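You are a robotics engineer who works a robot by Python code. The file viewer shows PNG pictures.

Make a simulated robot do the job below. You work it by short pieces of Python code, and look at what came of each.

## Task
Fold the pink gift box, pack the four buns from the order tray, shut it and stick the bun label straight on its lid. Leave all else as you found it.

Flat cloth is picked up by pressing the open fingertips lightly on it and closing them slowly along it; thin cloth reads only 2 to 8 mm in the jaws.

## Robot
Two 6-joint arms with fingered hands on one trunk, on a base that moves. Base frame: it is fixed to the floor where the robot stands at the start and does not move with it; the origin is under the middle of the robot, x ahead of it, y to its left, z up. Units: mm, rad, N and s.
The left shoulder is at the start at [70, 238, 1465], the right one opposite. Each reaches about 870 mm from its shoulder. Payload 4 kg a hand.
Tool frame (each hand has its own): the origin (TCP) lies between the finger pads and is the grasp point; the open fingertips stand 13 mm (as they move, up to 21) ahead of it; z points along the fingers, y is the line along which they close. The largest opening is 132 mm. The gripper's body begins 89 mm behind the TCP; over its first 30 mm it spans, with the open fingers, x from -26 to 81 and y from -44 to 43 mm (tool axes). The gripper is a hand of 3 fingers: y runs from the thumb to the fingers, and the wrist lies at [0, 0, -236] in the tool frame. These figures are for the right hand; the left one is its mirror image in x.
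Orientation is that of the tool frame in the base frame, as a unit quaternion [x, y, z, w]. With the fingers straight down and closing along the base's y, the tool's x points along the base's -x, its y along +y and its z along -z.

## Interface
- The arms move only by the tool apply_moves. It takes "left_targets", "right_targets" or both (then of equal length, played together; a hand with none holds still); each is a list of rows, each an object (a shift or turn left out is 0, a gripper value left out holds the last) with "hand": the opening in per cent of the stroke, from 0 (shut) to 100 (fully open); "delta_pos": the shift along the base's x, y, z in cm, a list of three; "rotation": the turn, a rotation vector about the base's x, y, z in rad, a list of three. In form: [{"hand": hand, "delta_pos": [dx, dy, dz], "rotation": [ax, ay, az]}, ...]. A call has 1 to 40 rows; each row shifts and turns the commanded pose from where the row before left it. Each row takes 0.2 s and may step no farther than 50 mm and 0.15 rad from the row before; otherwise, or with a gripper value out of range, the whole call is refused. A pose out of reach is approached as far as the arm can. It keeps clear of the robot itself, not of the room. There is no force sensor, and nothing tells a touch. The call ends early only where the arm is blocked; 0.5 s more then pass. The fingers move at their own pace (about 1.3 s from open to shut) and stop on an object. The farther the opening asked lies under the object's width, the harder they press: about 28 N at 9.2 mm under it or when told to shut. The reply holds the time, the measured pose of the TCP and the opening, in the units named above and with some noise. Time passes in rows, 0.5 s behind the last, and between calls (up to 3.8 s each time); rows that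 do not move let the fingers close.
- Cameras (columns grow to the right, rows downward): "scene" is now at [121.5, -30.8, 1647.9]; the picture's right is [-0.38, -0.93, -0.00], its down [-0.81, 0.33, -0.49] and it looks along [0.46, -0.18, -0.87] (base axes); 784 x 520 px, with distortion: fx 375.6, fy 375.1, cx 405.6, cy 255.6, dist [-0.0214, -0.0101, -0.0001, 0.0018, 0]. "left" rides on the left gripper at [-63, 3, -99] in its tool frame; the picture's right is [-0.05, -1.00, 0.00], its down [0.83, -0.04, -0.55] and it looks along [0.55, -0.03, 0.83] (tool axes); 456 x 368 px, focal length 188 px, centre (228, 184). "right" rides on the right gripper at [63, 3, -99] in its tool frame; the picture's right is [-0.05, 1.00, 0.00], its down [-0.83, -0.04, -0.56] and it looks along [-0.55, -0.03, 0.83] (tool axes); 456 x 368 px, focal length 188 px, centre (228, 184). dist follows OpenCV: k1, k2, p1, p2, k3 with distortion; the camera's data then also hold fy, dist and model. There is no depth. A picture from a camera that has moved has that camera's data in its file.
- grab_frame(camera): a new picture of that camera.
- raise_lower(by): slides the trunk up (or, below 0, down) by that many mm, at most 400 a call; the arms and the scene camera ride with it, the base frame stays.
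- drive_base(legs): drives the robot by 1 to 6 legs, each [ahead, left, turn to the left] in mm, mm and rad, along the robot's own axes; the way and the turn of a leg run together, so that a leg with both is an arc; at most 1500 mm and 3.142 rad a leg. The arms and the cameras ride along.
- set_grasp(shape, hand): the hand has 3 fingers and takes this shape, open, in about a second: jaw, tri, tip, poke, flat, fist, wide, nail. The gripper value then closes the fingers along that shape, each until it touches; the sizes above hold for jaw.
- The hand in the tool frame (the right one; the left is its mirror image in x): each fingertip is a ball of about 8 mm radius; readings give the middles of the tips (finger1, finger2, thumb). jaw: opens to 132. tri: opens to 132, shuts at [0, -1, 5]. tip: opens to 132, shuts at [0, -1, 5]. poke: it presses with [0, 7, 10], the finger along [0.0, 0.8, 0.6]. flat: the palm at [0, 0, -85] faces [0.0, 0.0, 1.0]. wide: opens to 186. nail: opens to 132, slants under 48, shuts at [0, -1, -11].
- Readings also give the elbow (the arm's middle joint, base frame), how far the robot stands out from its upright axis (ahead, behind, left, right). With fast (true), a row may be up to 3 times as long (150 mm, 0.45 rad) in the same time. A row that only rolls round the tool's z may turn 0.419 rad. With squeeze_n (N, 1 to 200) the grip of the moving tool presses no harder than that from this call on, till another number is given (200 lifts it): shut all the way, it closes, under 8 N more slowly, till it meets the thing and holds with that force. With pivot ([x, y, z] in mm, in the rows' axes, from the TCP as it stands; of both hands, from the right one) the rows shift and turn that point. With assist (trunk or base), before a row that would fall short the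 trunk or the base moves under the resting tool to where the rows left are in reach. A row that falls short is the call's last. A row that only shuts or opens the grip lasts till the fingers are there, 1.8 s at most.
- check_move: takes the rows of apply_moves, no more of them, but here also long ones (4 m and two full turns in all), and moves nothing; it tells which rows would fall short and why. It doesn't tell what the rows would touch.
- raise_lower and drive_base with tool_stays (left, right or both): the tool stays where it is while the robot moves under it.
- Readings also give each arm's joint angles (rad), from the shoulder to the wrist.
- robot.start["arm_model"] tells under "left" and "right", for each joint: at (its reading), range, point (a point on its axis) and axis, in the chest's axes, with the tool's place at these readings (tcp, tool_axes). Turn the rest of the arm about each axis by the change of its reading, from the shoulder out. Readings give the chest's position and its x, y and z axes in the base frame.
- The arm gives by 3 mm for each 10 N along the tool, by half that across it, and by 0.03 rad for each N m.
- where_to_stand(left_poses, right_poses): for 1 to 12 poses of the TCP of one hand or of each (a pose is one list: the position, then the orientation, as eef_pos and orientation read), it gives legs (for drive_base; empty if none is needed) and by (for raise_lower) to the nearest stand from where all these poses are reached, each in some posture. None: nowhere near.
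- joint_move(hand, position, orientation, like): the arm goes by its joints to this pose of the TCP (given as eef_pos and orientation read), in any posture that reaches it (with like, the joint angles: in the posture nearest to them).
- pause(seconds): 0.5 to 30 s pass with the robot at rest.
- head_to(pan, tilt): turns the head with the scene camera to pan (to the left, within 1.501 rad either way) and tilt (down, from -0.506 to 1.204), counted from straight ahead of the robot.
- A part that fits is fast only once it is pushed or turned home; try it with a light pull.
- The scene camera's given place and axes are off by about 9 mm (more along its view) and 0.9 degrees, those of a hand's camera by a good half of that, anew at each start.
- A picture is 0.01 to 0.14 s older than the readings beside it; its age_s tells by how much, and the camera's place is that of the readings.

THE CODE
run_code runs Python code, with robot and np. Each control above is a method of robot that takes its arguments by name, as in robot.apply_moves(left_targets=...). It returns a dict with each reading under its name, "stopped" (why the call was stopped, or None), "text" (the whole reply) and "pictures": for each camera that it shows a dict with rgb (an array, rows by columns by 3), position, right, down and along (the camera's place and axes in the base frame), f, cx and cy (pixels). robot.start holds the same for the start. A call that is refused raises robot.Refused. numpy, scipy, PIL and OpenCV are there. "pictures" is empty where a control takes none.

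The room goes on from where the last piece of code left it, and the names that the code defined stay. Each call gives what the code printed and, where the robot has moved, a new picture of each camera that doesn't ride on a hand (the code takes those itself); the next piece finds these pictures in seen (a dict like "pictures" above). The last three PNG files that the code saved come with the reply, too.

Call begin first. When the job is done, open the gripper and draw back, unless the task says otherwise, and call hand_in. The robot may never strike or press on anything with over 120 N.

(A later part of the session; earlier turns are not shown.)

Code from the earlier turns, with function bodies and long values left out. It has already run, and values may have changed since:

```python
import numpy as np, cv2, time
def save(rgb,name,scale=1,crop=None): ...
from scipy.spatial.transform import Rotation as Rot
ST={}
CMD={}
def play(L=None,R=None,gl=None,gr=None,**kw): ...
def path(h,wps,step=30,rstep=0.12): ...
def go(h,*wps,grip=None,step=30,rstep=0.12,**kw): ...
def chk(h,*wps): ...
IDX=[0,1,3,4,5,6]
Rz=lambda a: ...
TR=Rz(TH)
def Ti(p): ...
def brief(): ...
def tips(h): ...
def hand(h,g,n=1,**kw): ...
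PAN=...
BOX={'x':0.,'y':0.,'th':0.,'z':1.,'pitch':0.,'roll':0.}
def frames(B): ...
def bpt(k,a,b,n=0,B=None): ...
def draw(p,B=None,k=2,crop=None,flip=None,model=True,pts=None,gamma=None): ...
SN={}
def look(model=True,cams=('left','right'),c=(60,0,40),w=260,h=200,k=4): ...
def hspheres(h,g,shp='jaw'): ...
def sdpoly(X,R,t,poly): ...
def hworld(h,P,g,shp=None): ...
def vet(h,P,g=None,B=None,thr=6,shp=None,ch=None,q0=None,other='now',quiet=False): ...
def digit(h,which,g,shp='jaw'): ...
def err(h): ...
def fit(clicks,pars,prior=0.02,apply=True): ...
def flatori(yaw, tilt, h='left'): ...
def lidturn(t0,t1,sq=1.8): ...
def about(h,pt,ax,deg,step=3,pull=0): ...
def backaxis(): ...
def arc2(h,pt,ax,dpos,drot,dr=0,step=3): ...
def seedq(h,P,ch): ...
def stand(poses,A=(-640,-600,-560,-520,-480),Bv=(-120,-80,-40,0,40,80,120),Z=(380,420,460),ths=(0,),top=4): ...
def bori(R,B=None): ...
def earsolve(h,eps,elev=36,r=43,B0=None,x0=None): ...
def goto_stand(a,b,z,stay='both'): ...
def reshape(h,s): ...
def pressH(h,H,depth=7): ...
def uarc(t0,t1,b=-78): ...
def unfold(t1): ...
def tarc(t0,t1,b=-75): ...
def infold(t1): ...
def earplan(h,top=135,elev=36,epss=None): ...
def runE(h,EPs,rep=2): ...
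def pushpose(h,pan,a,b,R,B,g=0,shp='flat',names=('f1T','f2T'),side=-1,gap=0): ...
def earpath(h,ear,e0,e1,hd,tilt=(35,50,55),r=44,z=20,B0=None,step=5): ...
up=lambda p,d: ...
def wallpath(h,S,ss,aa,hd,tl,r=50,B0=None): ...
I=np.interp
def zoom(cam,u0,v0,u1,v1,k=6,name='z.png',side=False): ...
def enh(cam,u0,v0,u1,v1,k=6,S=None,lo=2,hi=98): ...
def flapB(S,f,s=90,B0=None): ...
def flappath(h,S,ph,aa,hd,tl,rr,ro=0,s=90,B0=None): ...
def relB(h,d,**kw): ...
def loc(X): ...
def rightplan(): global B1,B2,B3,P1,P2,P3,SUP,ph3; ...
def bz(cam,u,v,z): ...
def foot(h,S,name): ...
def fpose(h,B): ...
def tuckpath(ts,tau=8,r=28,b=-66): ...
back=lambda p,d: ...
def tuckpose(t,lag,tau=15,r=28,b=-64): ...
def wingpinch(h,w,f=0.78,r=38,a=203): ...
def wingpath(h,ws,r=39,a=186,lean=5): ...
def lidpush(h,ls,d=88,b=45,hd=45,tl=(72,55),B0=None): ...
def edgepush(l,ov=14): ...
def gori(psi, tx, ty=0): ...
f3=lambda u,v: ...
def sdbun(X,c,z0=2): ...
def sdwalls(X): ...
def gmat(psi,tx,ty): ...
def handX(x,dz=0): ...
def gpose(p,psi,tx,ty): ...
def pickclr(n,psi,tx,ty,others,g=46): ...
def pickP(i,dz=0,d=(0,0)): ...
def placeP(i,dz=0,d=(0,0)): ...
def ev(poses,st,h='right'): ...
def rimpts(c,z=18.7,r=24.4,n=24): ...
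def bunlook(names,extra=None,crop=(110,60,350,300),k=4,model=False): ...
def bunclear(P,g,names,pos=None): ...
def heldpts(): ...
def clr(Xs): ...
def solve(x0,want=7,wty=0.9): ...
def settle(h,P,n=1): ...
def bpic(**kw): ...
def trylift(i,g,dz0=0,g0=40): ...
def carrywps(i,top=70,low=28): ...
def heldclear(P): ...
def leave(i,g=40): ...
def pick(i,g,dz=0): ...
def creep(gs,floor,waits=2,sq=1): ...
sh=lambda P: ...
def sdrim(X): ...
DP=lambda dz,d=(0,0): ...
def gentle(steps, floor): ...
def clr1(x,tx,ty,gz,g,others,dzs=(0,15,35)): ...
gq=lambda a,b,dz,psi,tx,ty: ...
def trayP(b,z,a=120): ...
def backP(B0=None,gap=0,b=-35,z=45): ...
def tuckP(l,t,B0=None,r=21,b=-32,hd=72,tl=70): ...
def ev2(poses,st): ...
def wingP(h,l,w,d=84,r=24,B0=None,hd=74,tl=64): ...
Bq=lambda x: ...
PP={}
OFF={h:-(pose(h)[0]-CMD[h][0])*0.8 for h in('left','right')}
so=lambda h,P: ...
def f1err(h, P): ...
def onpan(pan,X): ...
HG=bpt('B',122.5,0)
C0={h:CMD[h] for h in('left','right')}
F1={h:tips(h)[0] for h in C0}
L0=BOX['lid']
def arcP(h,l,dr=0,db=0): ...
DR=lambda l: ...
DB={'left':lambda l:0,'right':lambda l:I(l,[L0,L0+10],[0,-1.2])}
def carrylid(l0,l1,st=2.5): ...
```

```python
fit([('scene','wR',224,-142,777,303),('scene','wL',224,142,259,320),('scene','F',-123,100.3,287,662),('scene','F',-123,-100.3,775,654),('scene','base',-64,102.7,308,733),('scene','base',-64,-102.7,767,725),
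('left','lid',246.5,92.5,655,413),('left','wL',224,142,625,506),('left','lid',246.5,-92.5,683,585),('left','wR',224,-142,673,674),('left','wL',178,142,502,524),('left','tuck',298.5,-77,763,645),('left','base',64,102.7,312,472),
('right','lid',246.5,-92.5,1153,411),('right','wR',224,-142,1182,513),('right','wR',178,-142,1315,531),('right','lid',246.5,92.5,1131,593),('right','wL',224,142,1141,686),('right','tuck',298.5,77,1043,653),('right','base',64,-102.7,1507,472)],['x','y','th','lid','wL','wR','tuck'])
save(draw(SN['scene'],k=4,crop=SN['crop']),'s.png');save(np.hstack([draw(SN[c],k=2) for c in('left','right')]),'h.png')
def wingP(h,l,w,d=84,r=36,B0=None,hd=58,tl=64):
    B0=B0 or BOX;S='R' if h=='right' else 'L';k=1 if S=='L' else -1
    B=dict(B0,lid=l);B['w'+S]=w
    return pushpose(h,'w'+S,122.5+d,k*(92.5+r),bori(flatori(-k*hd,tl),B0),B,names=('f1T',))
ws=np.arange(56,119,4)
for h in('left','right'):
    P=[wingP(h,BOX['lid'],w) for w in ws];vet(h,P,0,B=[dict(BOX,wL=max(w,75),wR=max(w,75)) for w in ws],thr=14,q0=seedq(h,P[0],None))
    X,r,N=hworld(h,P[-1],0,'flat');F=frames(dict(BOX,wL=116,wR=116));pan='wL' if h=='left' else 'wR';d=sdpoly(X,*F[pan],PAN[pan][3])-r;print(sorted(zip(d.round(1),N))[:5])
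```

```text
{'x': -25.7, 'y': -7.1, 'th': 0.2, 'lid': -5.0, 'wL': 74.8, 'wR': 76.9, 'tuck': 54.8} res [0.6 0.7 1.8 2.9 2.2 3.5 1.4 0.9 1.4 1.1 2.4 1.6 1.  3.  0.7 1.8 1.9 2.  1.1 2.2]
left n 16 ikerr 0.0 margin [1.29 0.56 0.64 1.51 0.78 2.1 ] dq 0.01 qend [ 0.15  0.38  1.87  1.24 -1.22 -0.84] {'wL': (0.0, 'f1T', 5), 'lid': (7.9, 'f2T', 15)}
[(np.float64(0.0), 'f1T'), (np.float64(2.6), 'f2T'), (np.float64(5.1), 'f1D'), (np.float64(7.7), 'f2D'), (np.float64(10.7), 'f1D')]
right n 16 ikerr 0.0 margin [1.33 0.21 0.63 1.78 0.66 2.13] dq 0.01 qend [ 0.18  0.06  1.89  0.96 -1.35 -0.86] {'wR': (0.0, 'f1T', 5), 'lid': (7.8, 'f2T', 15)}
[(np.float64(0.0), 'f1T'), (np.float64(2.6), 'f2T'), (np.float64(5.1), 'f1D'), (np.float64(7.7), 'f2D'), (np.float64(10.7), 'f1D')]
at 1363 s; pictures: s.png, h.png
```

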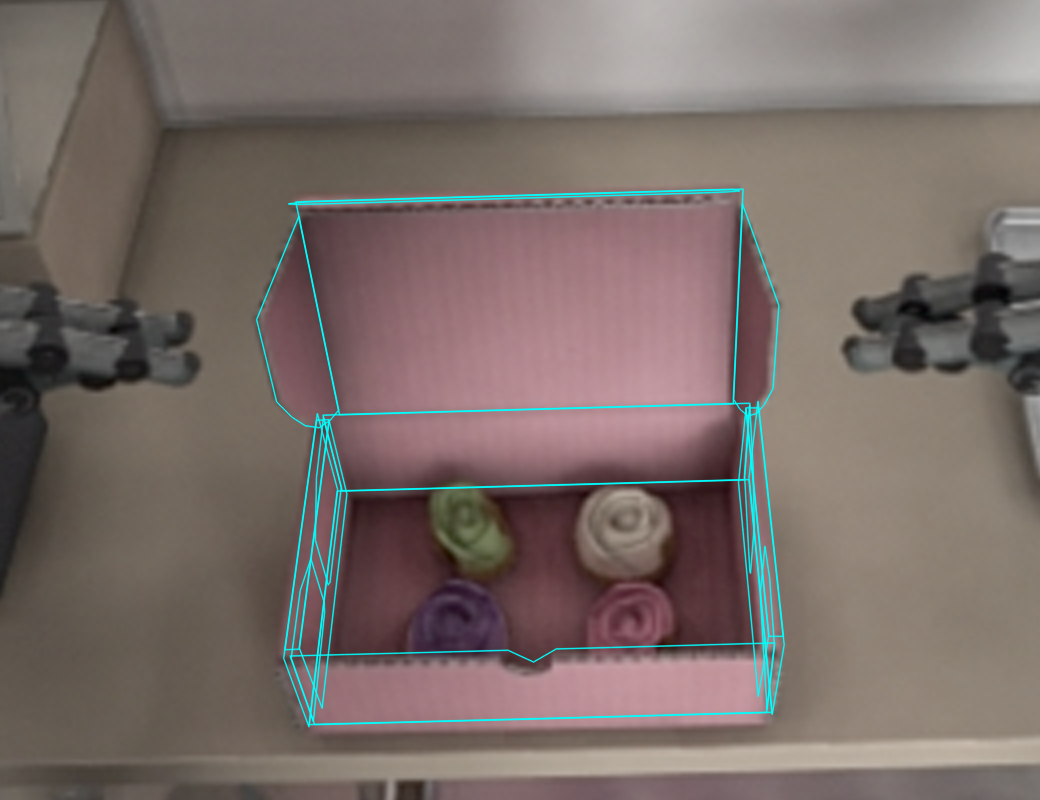

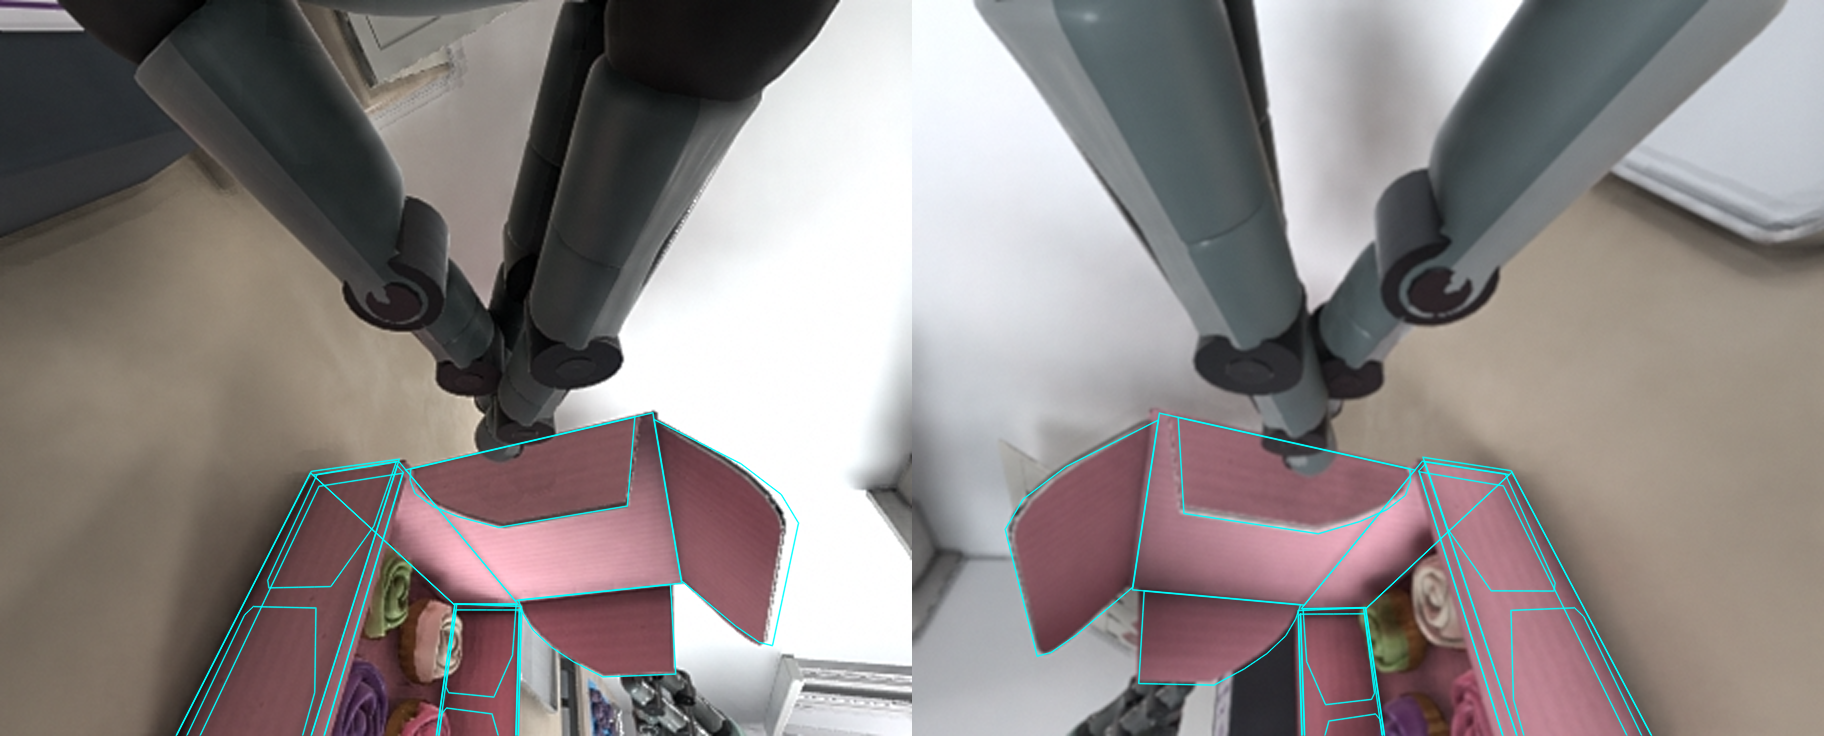

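```python
BOX.update(tuck=58,x=-26.5)
S,N=hspheres('right',0,'flat');print([(n,tuple(np.round(s[:3]).astype(int).tolist())) for n,s in zip(N,S) if n in('f1D','f1T','thT','thD')])
def wingU(h,l,w,d=84,r=24,B0=None,hd=74,tl=42):
    B0=B0 or BOX;S='R' if h=='right' else 'L';k=1 if S=='L' else -1
    B=dict(B0,lid=l);B['w'+S]=w
    return pushpose(h,'w'+S,122.5+d,k*(92.5+r),bori(flatori(-k*hd,tl),B0)*Rz(np.pi),B,names=('f2T',))
for tl in(38,45,52):
  for h in('left','right'):
    ls=np.r_[-5,np.arange(-5,66,7)];ws_=[55]+[97]*(len(ls)-1)
    P=[wingU(h,l,w,tl=tl) for l,w in zip(ls,ws_)];Bs=[dict(BOX,lid=l,wL=max(w,75),wR=max(w,75)) for l,w in zip(ls,ws_)]
    print(tl,end=' ');vet(h,P,0,B=Bs,q0=seedq(h,P[0],None),other=None,thr=14)
```

```text
[('f1D', (12, 28, -4)), ('f1D', (12, 27, 3)), ('f1D', (12, 26, 9)), ('f1T', (12, 24, 16)), ('thD', (0, 13, -14)), ('thD', (0, 16, -9)), ('thD', (0, 18, -3)), ('thT', (0, 21, 2))]
38 left n 12 ikerr 0.2 margin [1.47 0.32 0.63 2.04 0.05 0.73] dq 0.06 qend [ 0.32  0.13  1.88  0.81 -1.87  2.21] {'wL': (0.0, 'f2T', 1), 'lid': (3.8, 'f1T', 3), 'eFL': (11.6, 'f2T', 11), 'sL': (4.6, 'f1T', 11), 'pL': (4.1, 'f2T', 11), 'iL': (4.2, 'f2T', 11)}
38 right n 12 ikerr 0.2 margin [ 1.48 -0.    0.66  2.26  0.02  0.8 ] dq 0.05 qend [ 0.33 -0.17  1.85  0.5  -1.92  2.12] {'wR': (-0.0, 'f2T', 10), 'lid': (3.8, 'f1T', 3), 'eFR': (11.7, 'f2T', 11), 'sR': (4.3, 'f1T', 11), 'pR': (3.9, 'f2T', 11), 'iR': (3.9, 'f2T', 11)}
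45 left n 12 ikerr 0.2 margin [1.42 0.41 0.64 1.86 0.17 0.72] dq 0.06 qend [ 0.27  0.23  1.87  0.99 -1.73  2.21] {'wL': (0.0, 'f2T', 1), 'lid': (3.8, 'f1T', 3), 'eFL': (11.6, 'f2T', 11), 'sL': (4.6, 'f1T', 11), 'pL': (4.1, 'f2T', 11), 'iL': (4.2, 'f2T', 11)}
45 right n 12 ikerr 0.2 margin [1.44 0.08 0.65 2.09 0.12 0.77] dq 0.05 qend [ 0.29 -0.08  1.86  0.7  -1.82  2.15] {'wR': (-0.0, 'f2T', 7), 'lid': (3.8, 'f1T', 3), 'eFR': (11.7, 'f2T', 11), 'sR': (4.3, 'f1T', 11), 'pR': (3.9, 'f2T', 11), 'iR': (3.9, 'f2T', 11)}
52 left n 12 ikerr 0.2 margin [1.37 0.49 0.66 1.69 0.29 0.74] dq 0.06 qend [ 0.21  0.31  1.85  1.16 -1.59  2.18] {'wL': (0.0, 'f2T', 1), 'lid': (3.8, 'f1T', 3), 'eFL': (11.6, 'f2T', 11), 'sL': (4.6, 'f1T', 11), 'pL': (4.1, 'f2T', 11), 'iL': (4.2, 'f2T', 11)}
52 right n 12 ikerr 0.2 margin [1.39 0.16 0.65 1.93 0.24 0.77] dq 0.05 qend [ 0.24  0.01  1.85  0.88 -1.7   2.14] {'wR': (0.0, 'f2T', 1), 'lid': (3.8, 'f1T', 3), 'eFR': (11.7, 'f2T', 11), 'sR': (4.3, 'f1T', 11), 'pR': (3.9, 'f2T', 11), 'iR': (3.9, 'f2T', 11)}
at 1363 s; pictures: none, as the robot has not moved
```

```python
def wingU(h,l,w,d=84,r=26,B0=None,hd=74,tl=48):
    B0=B0 or BOX;S='R' if h=='right' else 'L';k=1 if S=='L' else -1
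    B=dict(B0,lid=l);B['w'+S]=w
    return pushpose(h,'w'+S,122.5+d,k*(92.5+r),bori(flatori(-k*hd,tl),B0)*Rz(np.pi),B,names=('f2T',))
def rollpath(h,P1,thr=15,n=4):
    # to pose P1 by half a roll, choosing the sense that the wrist allows
    p0,R0_=CMD[h];best=None
    for sg in(1,-1):
        D=(P1[1]*Rz(-sg*np.pi))*R0_.inv();wps=[]
        for f in np.linspace(0,1,n+1)[1:]:
            wps.append((p0*(1-f)+P1[0]*f,Rot.from_rotvec(D.as_rotvec()*f)*R0_*Rz(sg*np.pi*f)))
        P=path(h,wps,20,0.13);m,e,w,q=vet(h,P,0,thr=thr,quiet=True)
        if best is None or m-e/100>best[0]: best=(m-e/100,wps,P,w,q)
    print(h,round(best[0],2),best[3],best[4][IDX].round(2),chk(h,*best[1])[:40]);return best[1],best[2],best[3]
ok=True
for h,k in(('left',1),('right',-1)):
    go(h,up(CMD[h],[0,k*25,25]),step=20)
    wps,PP[h],w=rollpath(h,up(wingU(h,-5,60),[0,k*55,20]));ok&=not w and chk(h,*wps).startswith('every')
if ok:
    play(L=PP['left'],R=PP['right'])
    for h,k in(('left',1),('right',-1)): PP[h]=path(h,[up(wingU(h,-5,60),[0,k*8,0])],12,0.1)
    play(L=PP['left'],R=PP['right']);hand('left',None,2)
    brief();print(ST['left_fingertips'],ST['right_fingertips']);look()
```

```text
left 0.23 {} [ 0.61  0.4   1.57  1.21 -1.78  2.2 ] every row is in reach
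left fingertips at
right 0.18 {} [ 0.62  0.17  1.61  1.01 -1.82  2.24] every row is in reach
right fingertips a
l [ 44.  112.3 175.4] z [ 0.21 -0.71 -0.67] y [-0.19  0.64 -0.74] w 0.0 err [ 0.8 -1.7  1.9] 0.004 j [ 0.56  0.28  1.62  1.1  -1.77  2.22]
r [  46.6 -125.7  172.9] z [ 0.2   0.71 -0.67] y [-0.18 -0.65 -0.74] w 0.0 err [ 2.7  1.1 -1.2] 0.004 j [ 0.58  0.03  1.62  0.86 -1.81  2.21]
[[-12.7, 20.0, 16.0], [11.9, 20.2, 16.3], [0.1, 19.9, 3.0]] [[12.1, 24.0, 15.9], [-11.1, 23.2, 15.4], [-0.1, 22.0, 3.0]]
at 1373 s; pictures: scene, s.png, h.png
```

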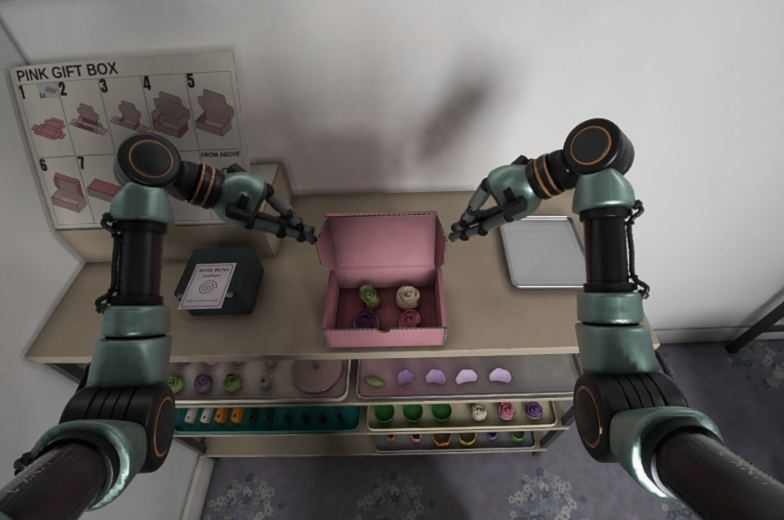

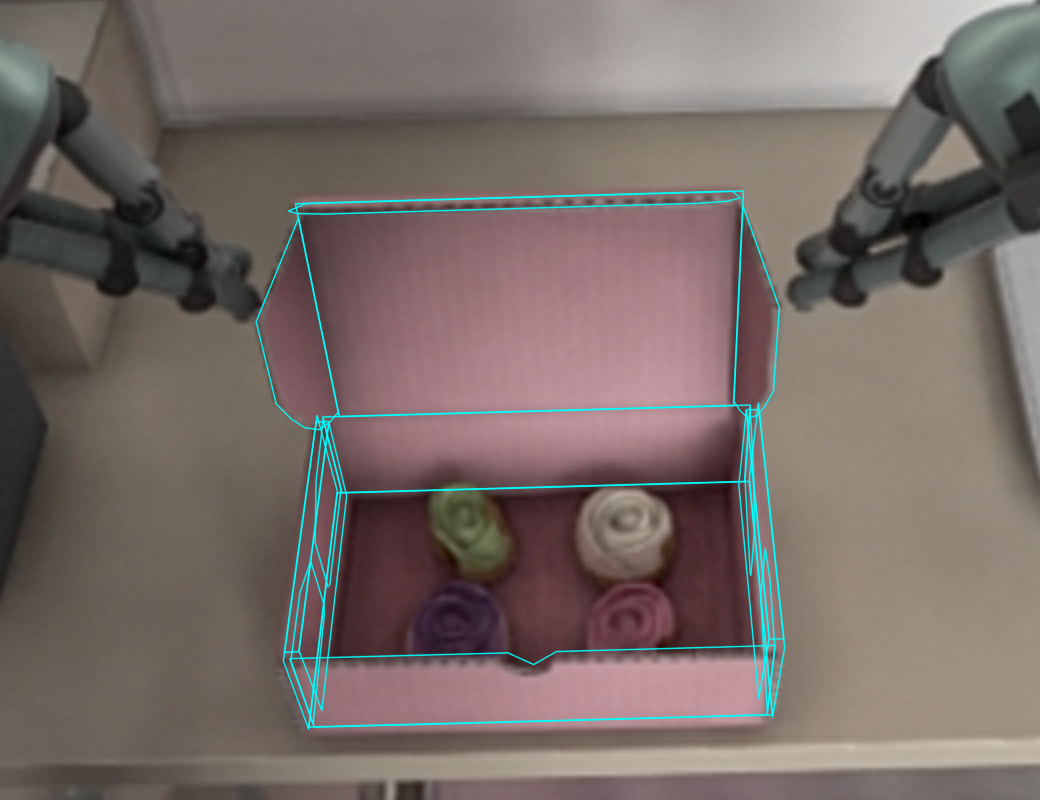

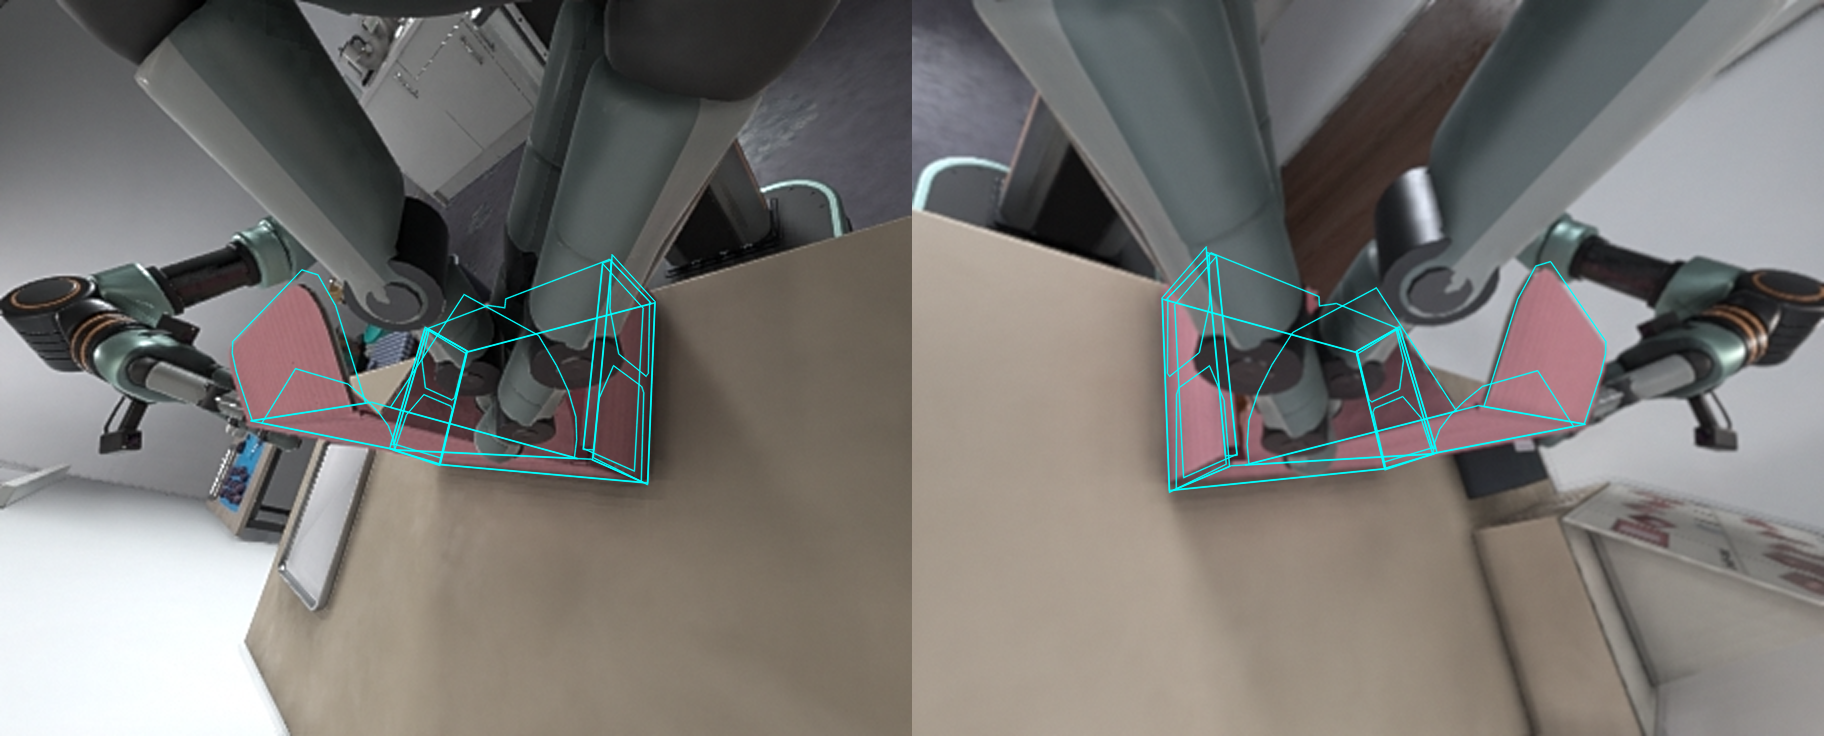

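```python
def ferr(h,P,i=1):
    return tips(h)[i]-Ti(P[0]+P[1].apply(digit(h,'f%d'%(i+1),0,'flat')))
L0=BOX['lid']
for h,k in(('left',1),('right',-1)):
    e=ferr(h,up(wingU(h,-5,60),[0,k*8,0]));OFF[h]=-TR.apply(e);print(h,e.round(1))
def wingsto(ws):
    play(L=[so('left',wingU('left',L0,w)) for w in ws],R=[so('right',wingU('right',L0,w)) for w in ws]);hand('left',None,1)
    for h in('left','right'):
        e=ferr(h,wingU(h,L0,ws[-1]));print(h,ws[-1],e.round(1),loc(tips(h))[1].round(1),ST[h+'_fingertips'][1])
wingsto([58,64,70]);wingsto([75,80,85,89,93,97])
BOX.update(wL=97,wR=97);look()
```

```text
left [ 1.7 -4.6  4.8]
right [ 3.7  1.  -0. ]
left 70 [-2.7 -1.6  0.2] [ 51.3 108.7 145.3] [11.9, 20.2, 16.3]
right 70 [-3.4 -2.7 -1.4] [  50.6 -112.2  144.3] [-11.1, 23.2, 15.4]
left 97 [-1.3  0.4 -1.4] [ 47.1  99.1 144.4] [11.9, 20.2, 16.3]
right 97 [-2.6 -2.5 -0.5] [  45.8 -100.4  145.8] [-11.6, 24.7, 16.3]
at 1376 s; pictures: scene, s.png, h.png
```

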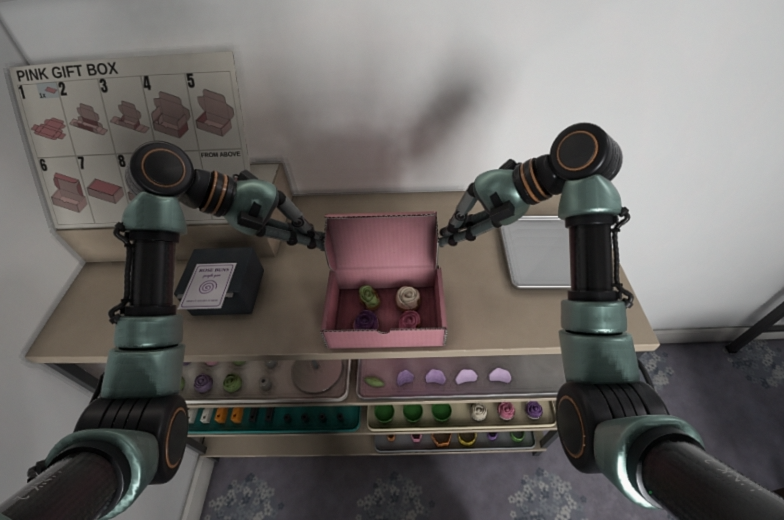

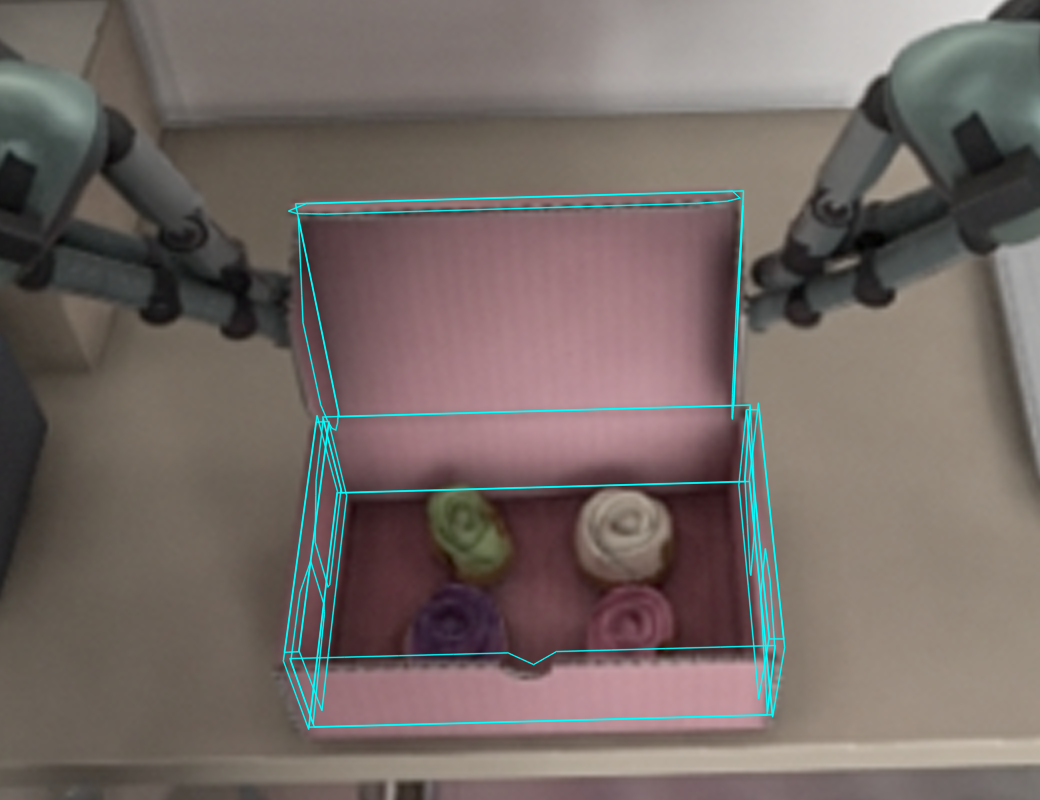

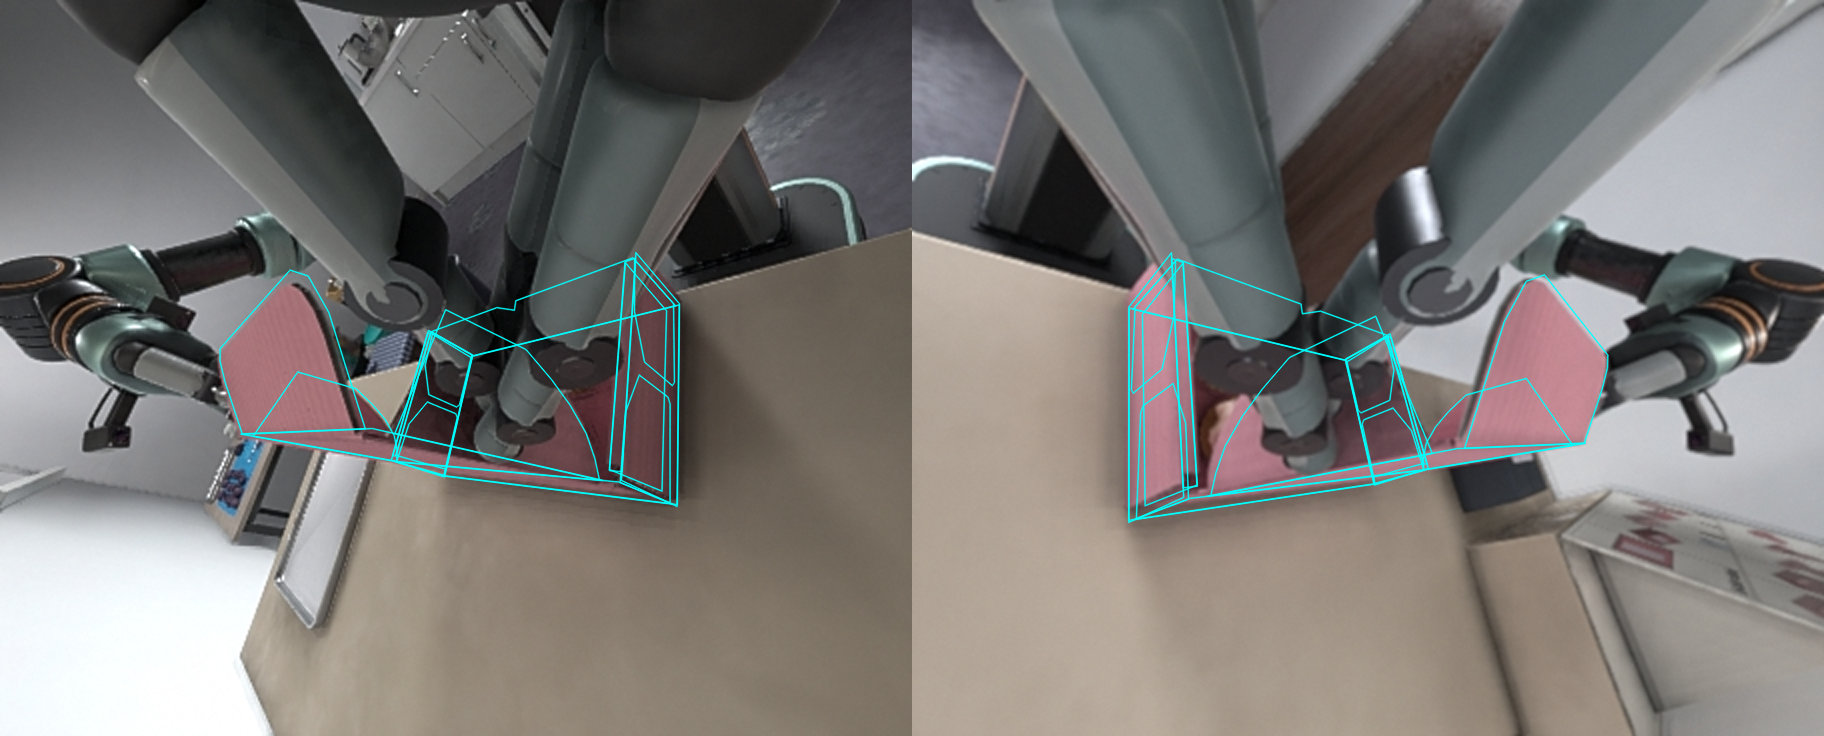

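```python
play(L=[up(CMD['left'],[0,-1.2,0])],R=[up(CMD['right'],[0,2.2,0])]);hand('left',None,1)
BOX.update(x=-28,y=-6)
HG=bpt('B',122.5,0)
C0={h:CMD[h] for h in('left','right')};F1={h:tips(h)[1] for h in C0};L0=BOX['lid']
DR=lambda l:I(l,[L0,L0+6,L0+25,62],[0,-2,-4,-5]);DB={'left':lambda l:0,'right':lambda l:0}
def carrylid(l0,l1,st=2):
    ls=np.linspace(l0,l1,int(abs(l1-l0)/st)+1)[1:]
    play(L=[arcP('left',l,DR(l),DB['left'](l)) for l in ls],R=[arcP('right',l,DR(l),DB['right'](l)) for l in ls]);hand('left',None,1)
    BOX['lid']=l1
    print(l1,err('left').round(1),err('right').round(1),loc(tips('left'))[1].round(1),loc(tips('right'))[1].round(1))
print(loc(F1['left']).round(1),loc(F1['right']).round(1))
carrylid(L0,7)
look()
```

```text
[ 49.4  96.7 144.4] [ 46.9 -99.4 144.9]
7 [-0.9 -2.1  2. ] [ 1.2 -0.6  0.3] [ 31.9  96.1 138.1] [ 31.7 -98.4 138. ]
at 1379 s; pictures: scene, s.png, h.png
```

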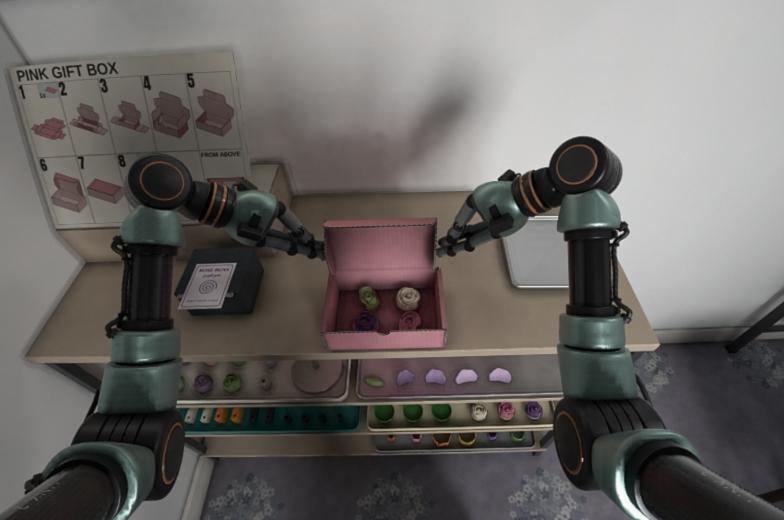

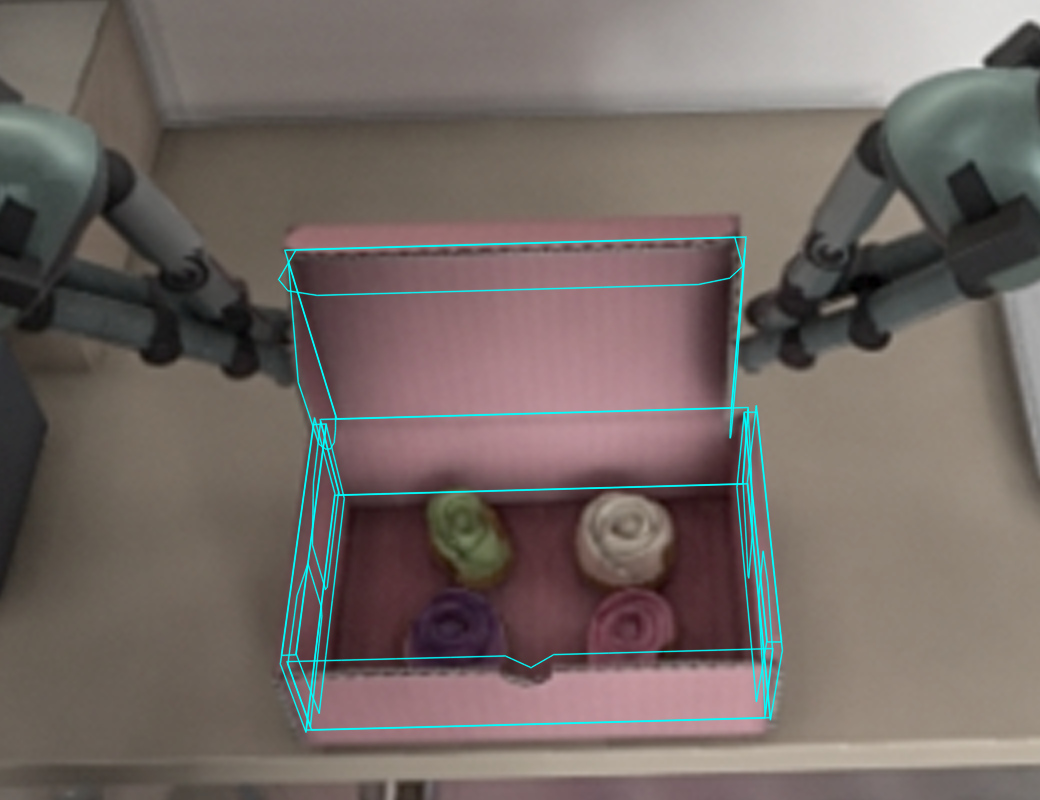

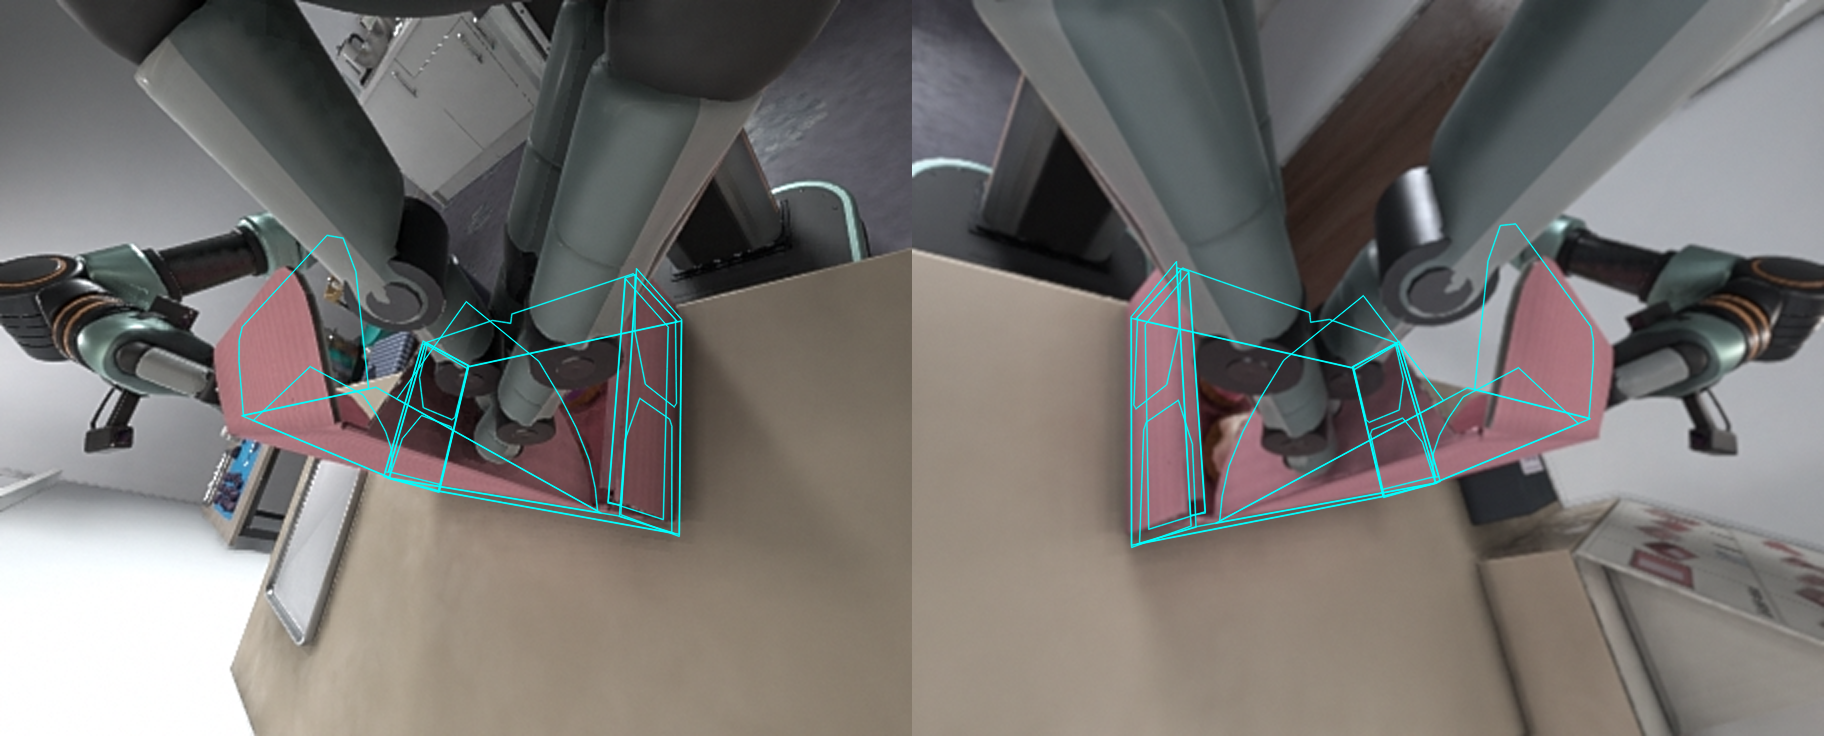

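```python
BOX.update(x=-31,y=-5.5,lid=-1.5);L0=-1.5
print(onpan('wL',tips('left')[1])-[122.5,92.5,0],onpan('wR',tips('right')[1])-[122.5,-92.5,0])
wU=lambda h,w:wingU(h,L0,w,d=82,r=35,hd=I(w,[94,106],[74,56]))
ws=np.arange(94,119,2)
for h in('left','right'):
    P=path(h,[so(h,wU(h,w)) for w in ws],5,0.1);PP[h]=P
    vet(h,[wU(h,w) for w in ws],0,B=[dict(BOX,wL=w,wR=w) for w in ws],thr=8);print(chk(h,*[so(h,wU(h,w)) for w in ws])[:40],len(P))
    print(TR.inv().apply(P[0][0]-CMD[h][0]).round(1))
```

```text
[[77.1 34.3 -6.9]] [[ 76.5 -34.  -11. ]]
left n 13 ikerr 0.1 margin [1.52 0.35 0.55 1.8  0.22 0.46] dq 0.05 qend [ 0.37  0.15  1.96  0.81 -1.69  2.53] {'wL': (0.0, 'f2T', 0), 'lid': (7.0, 'f1T', 12)}
every row is in reach
left fingertips at 14
[-1.1  1.7  2.5]
right n 13 ikerr 0.1 margin [ 1.53 -0.01  0.58  2.06  0.17  0.58] dq 0.06 qend [ 0.38 -0.19  1.93  0.5  -1.76  2.41] {'wR': (0.0, 'f2T', 0), 'lid': (7.0, 'f1T', 12)}
every row is in reach
right fingertips a 14
[-1.1 -0.7  2.7]
at 1379 s; pictures: scene
```

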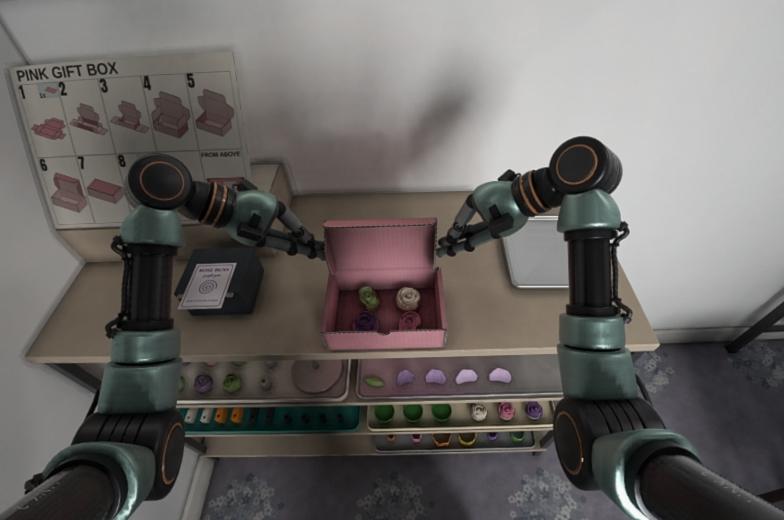

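```python
wU=lambda h,w:wingU(h,L0,w,d=77,r=34,hd=I(w,[96,108],[74,58]))
for h in('left','right'):
    OFF[h]=CMD[h][0]-wU(h,96)[0];print(TR.inv().apply(OFF[h]).round(1))
ws=np.arange(98,117,2)
play(L=[so('left',wU('left',w)) for w in ws],R=[so('right',wU('right',w)) for w in ws]);hand('left',None,2)
for h in('left','right'): print(h,ferr(h,wU(h,116)).round(1),loc(tips(h))[1].round(1))
BOX.update(wL=116,wR=116);look(cams=())
```

```text
[-0.   2.3 -4.7]
[-2.  -0.7 -0.3]
left [ 0.5 -0.2 -1.1] [ 35.7  85.9 136.9]
right [-1.5 -1.1 -1.2] [ 33.7 -86.4 137.3]
at 1382 s; pictures: scene, s.png
```

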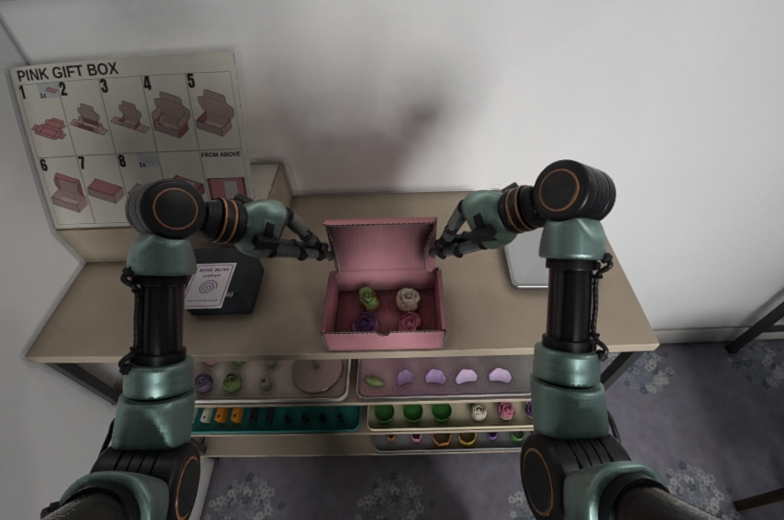

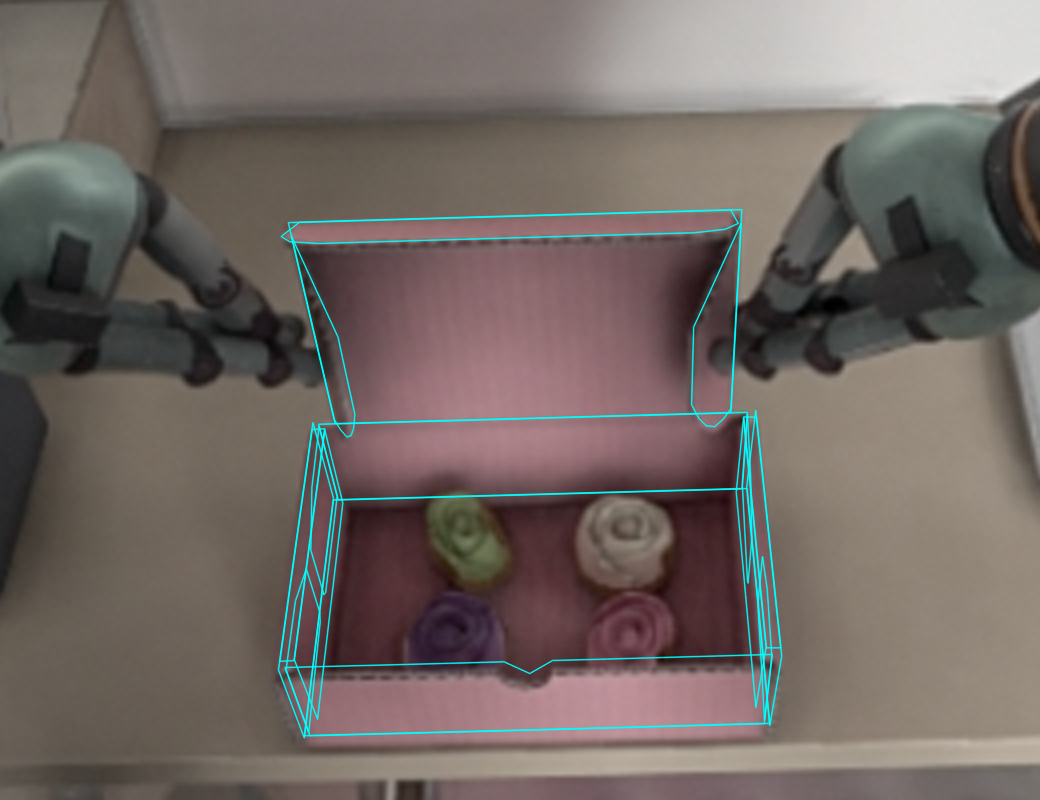

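```python
ws=[110,104,98,92,86,78,70,62]
wV=lambda h,w:wingU(h,L0,w,d=77,r=34,hd=58)
play(L=[so('left',wV('left',w)) for w in ws],R=[so('right',wV('right',w)) for w in ws]);hand('left',None,2)
BOX.update(wL=85,wR=85);look(cams=(),c=(20,-5,80),w=160,h=140,k=6)
```

```text
at 1384 s; pictures: scene, s.png
```

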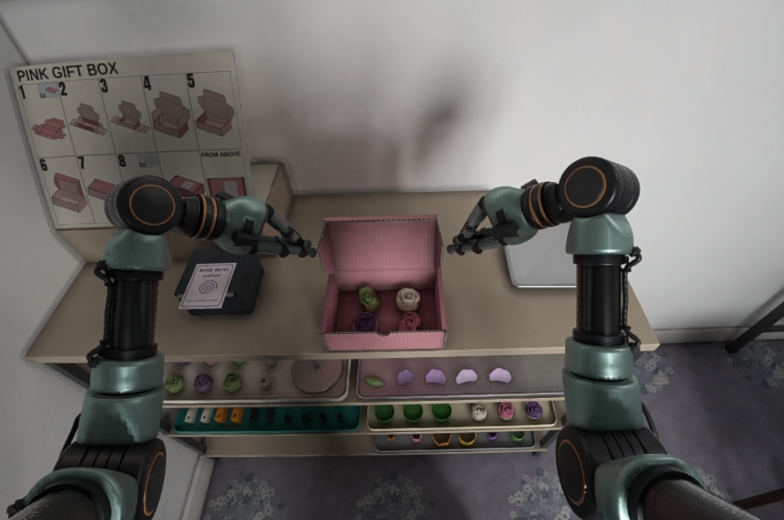

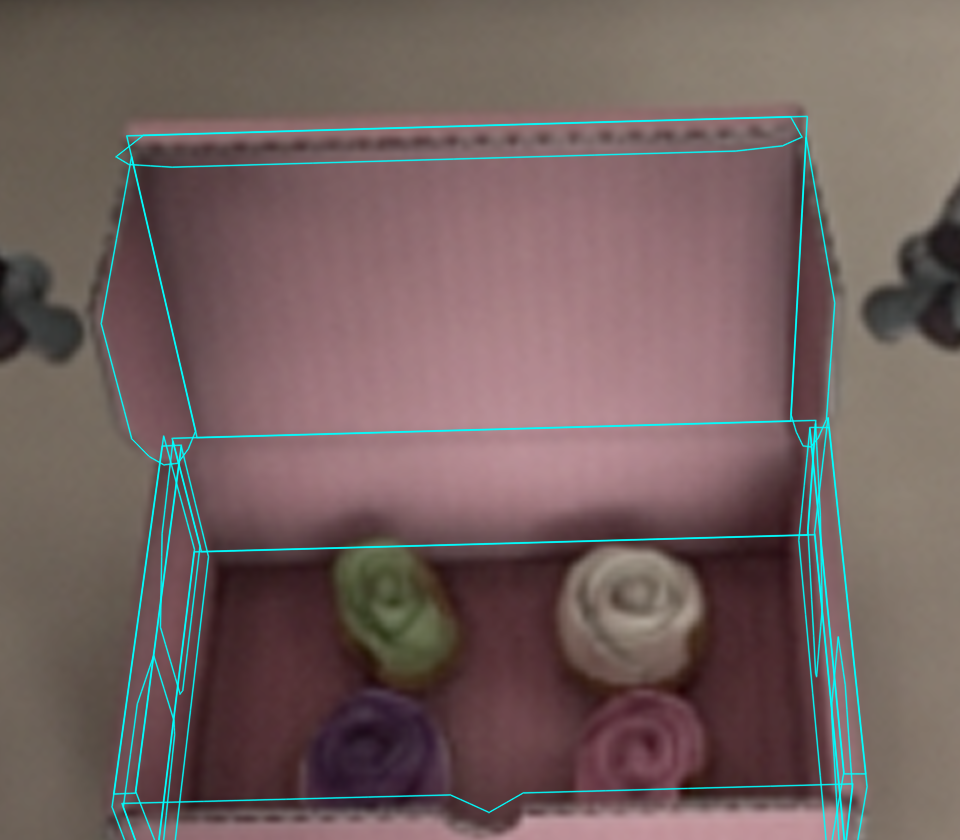

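```python
fit([('scene','wR',224,-142,838,290),('scene','wL',224,142,92,308),('scene','lid',246.5,92.5,127,126),('scene','lid',246.5,-92.5,804,106),('scene','F',-123,100.3,118,818),('scene','F',-123,-100.3,850,802),('scene','base',64,95,215,566),('scene','base',64,-95,790,548)],['x','y','th','lid','wL','wR'])
```

```text
{'x': -36.2, 'y': -4.9, 'th': 0.1, 'lid': -5.7, 'wL': 83.2, 'wR': 83.3} res [0.4 0.1 0.2 0.5 0.3 0.3 0.5 0.2]
at 1384 s; pictures: none, as the robot has not moved
```

```python
Bk=dict(BOX);BOX.update(x=-31,y=-5.5,lid=-1.5,th=0.2)
ws=np.r_[70,80,88,96,103,109,114,118,121,122.5]
wV=lambda h,w:wingU(h,L0,w+(1.5 if h=='left' else -0.5),d=77,r=34,hd=I(w,[100,120],[58,53]))
print([chk(h,*[so(h,wV(h,w)) for w in ws])[:30] for h in('left','right')])
play(L=[so('left',wV('left',w)) for w in ws],R=[so('right',wV('right',w)) for w in ws]);hand('left',None,2)
for h in('left','right'): print(h,loc(tips(h))[1].round(1))
ws=[116,110,104,98,92,86,78,70,62]
play(L=[so('left',wV('left',w)) for w in ws],R=[so('right',wV('right',w)) for w in ws]);hand('left',None,2)
BOX.update(Bk);BOX.update(wL=88,wR=88);look(cams=(),c=(20,-5,80),w=160,h=140,k=6)
```

```text
['every row is in reach\nleft fin', 'every row is in reach\nright fi']
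left [ 37.3  80.8 137.3]
right [ 33.6 -90.7 138.1]
at 1390 s; pictures: scene, s.png
```

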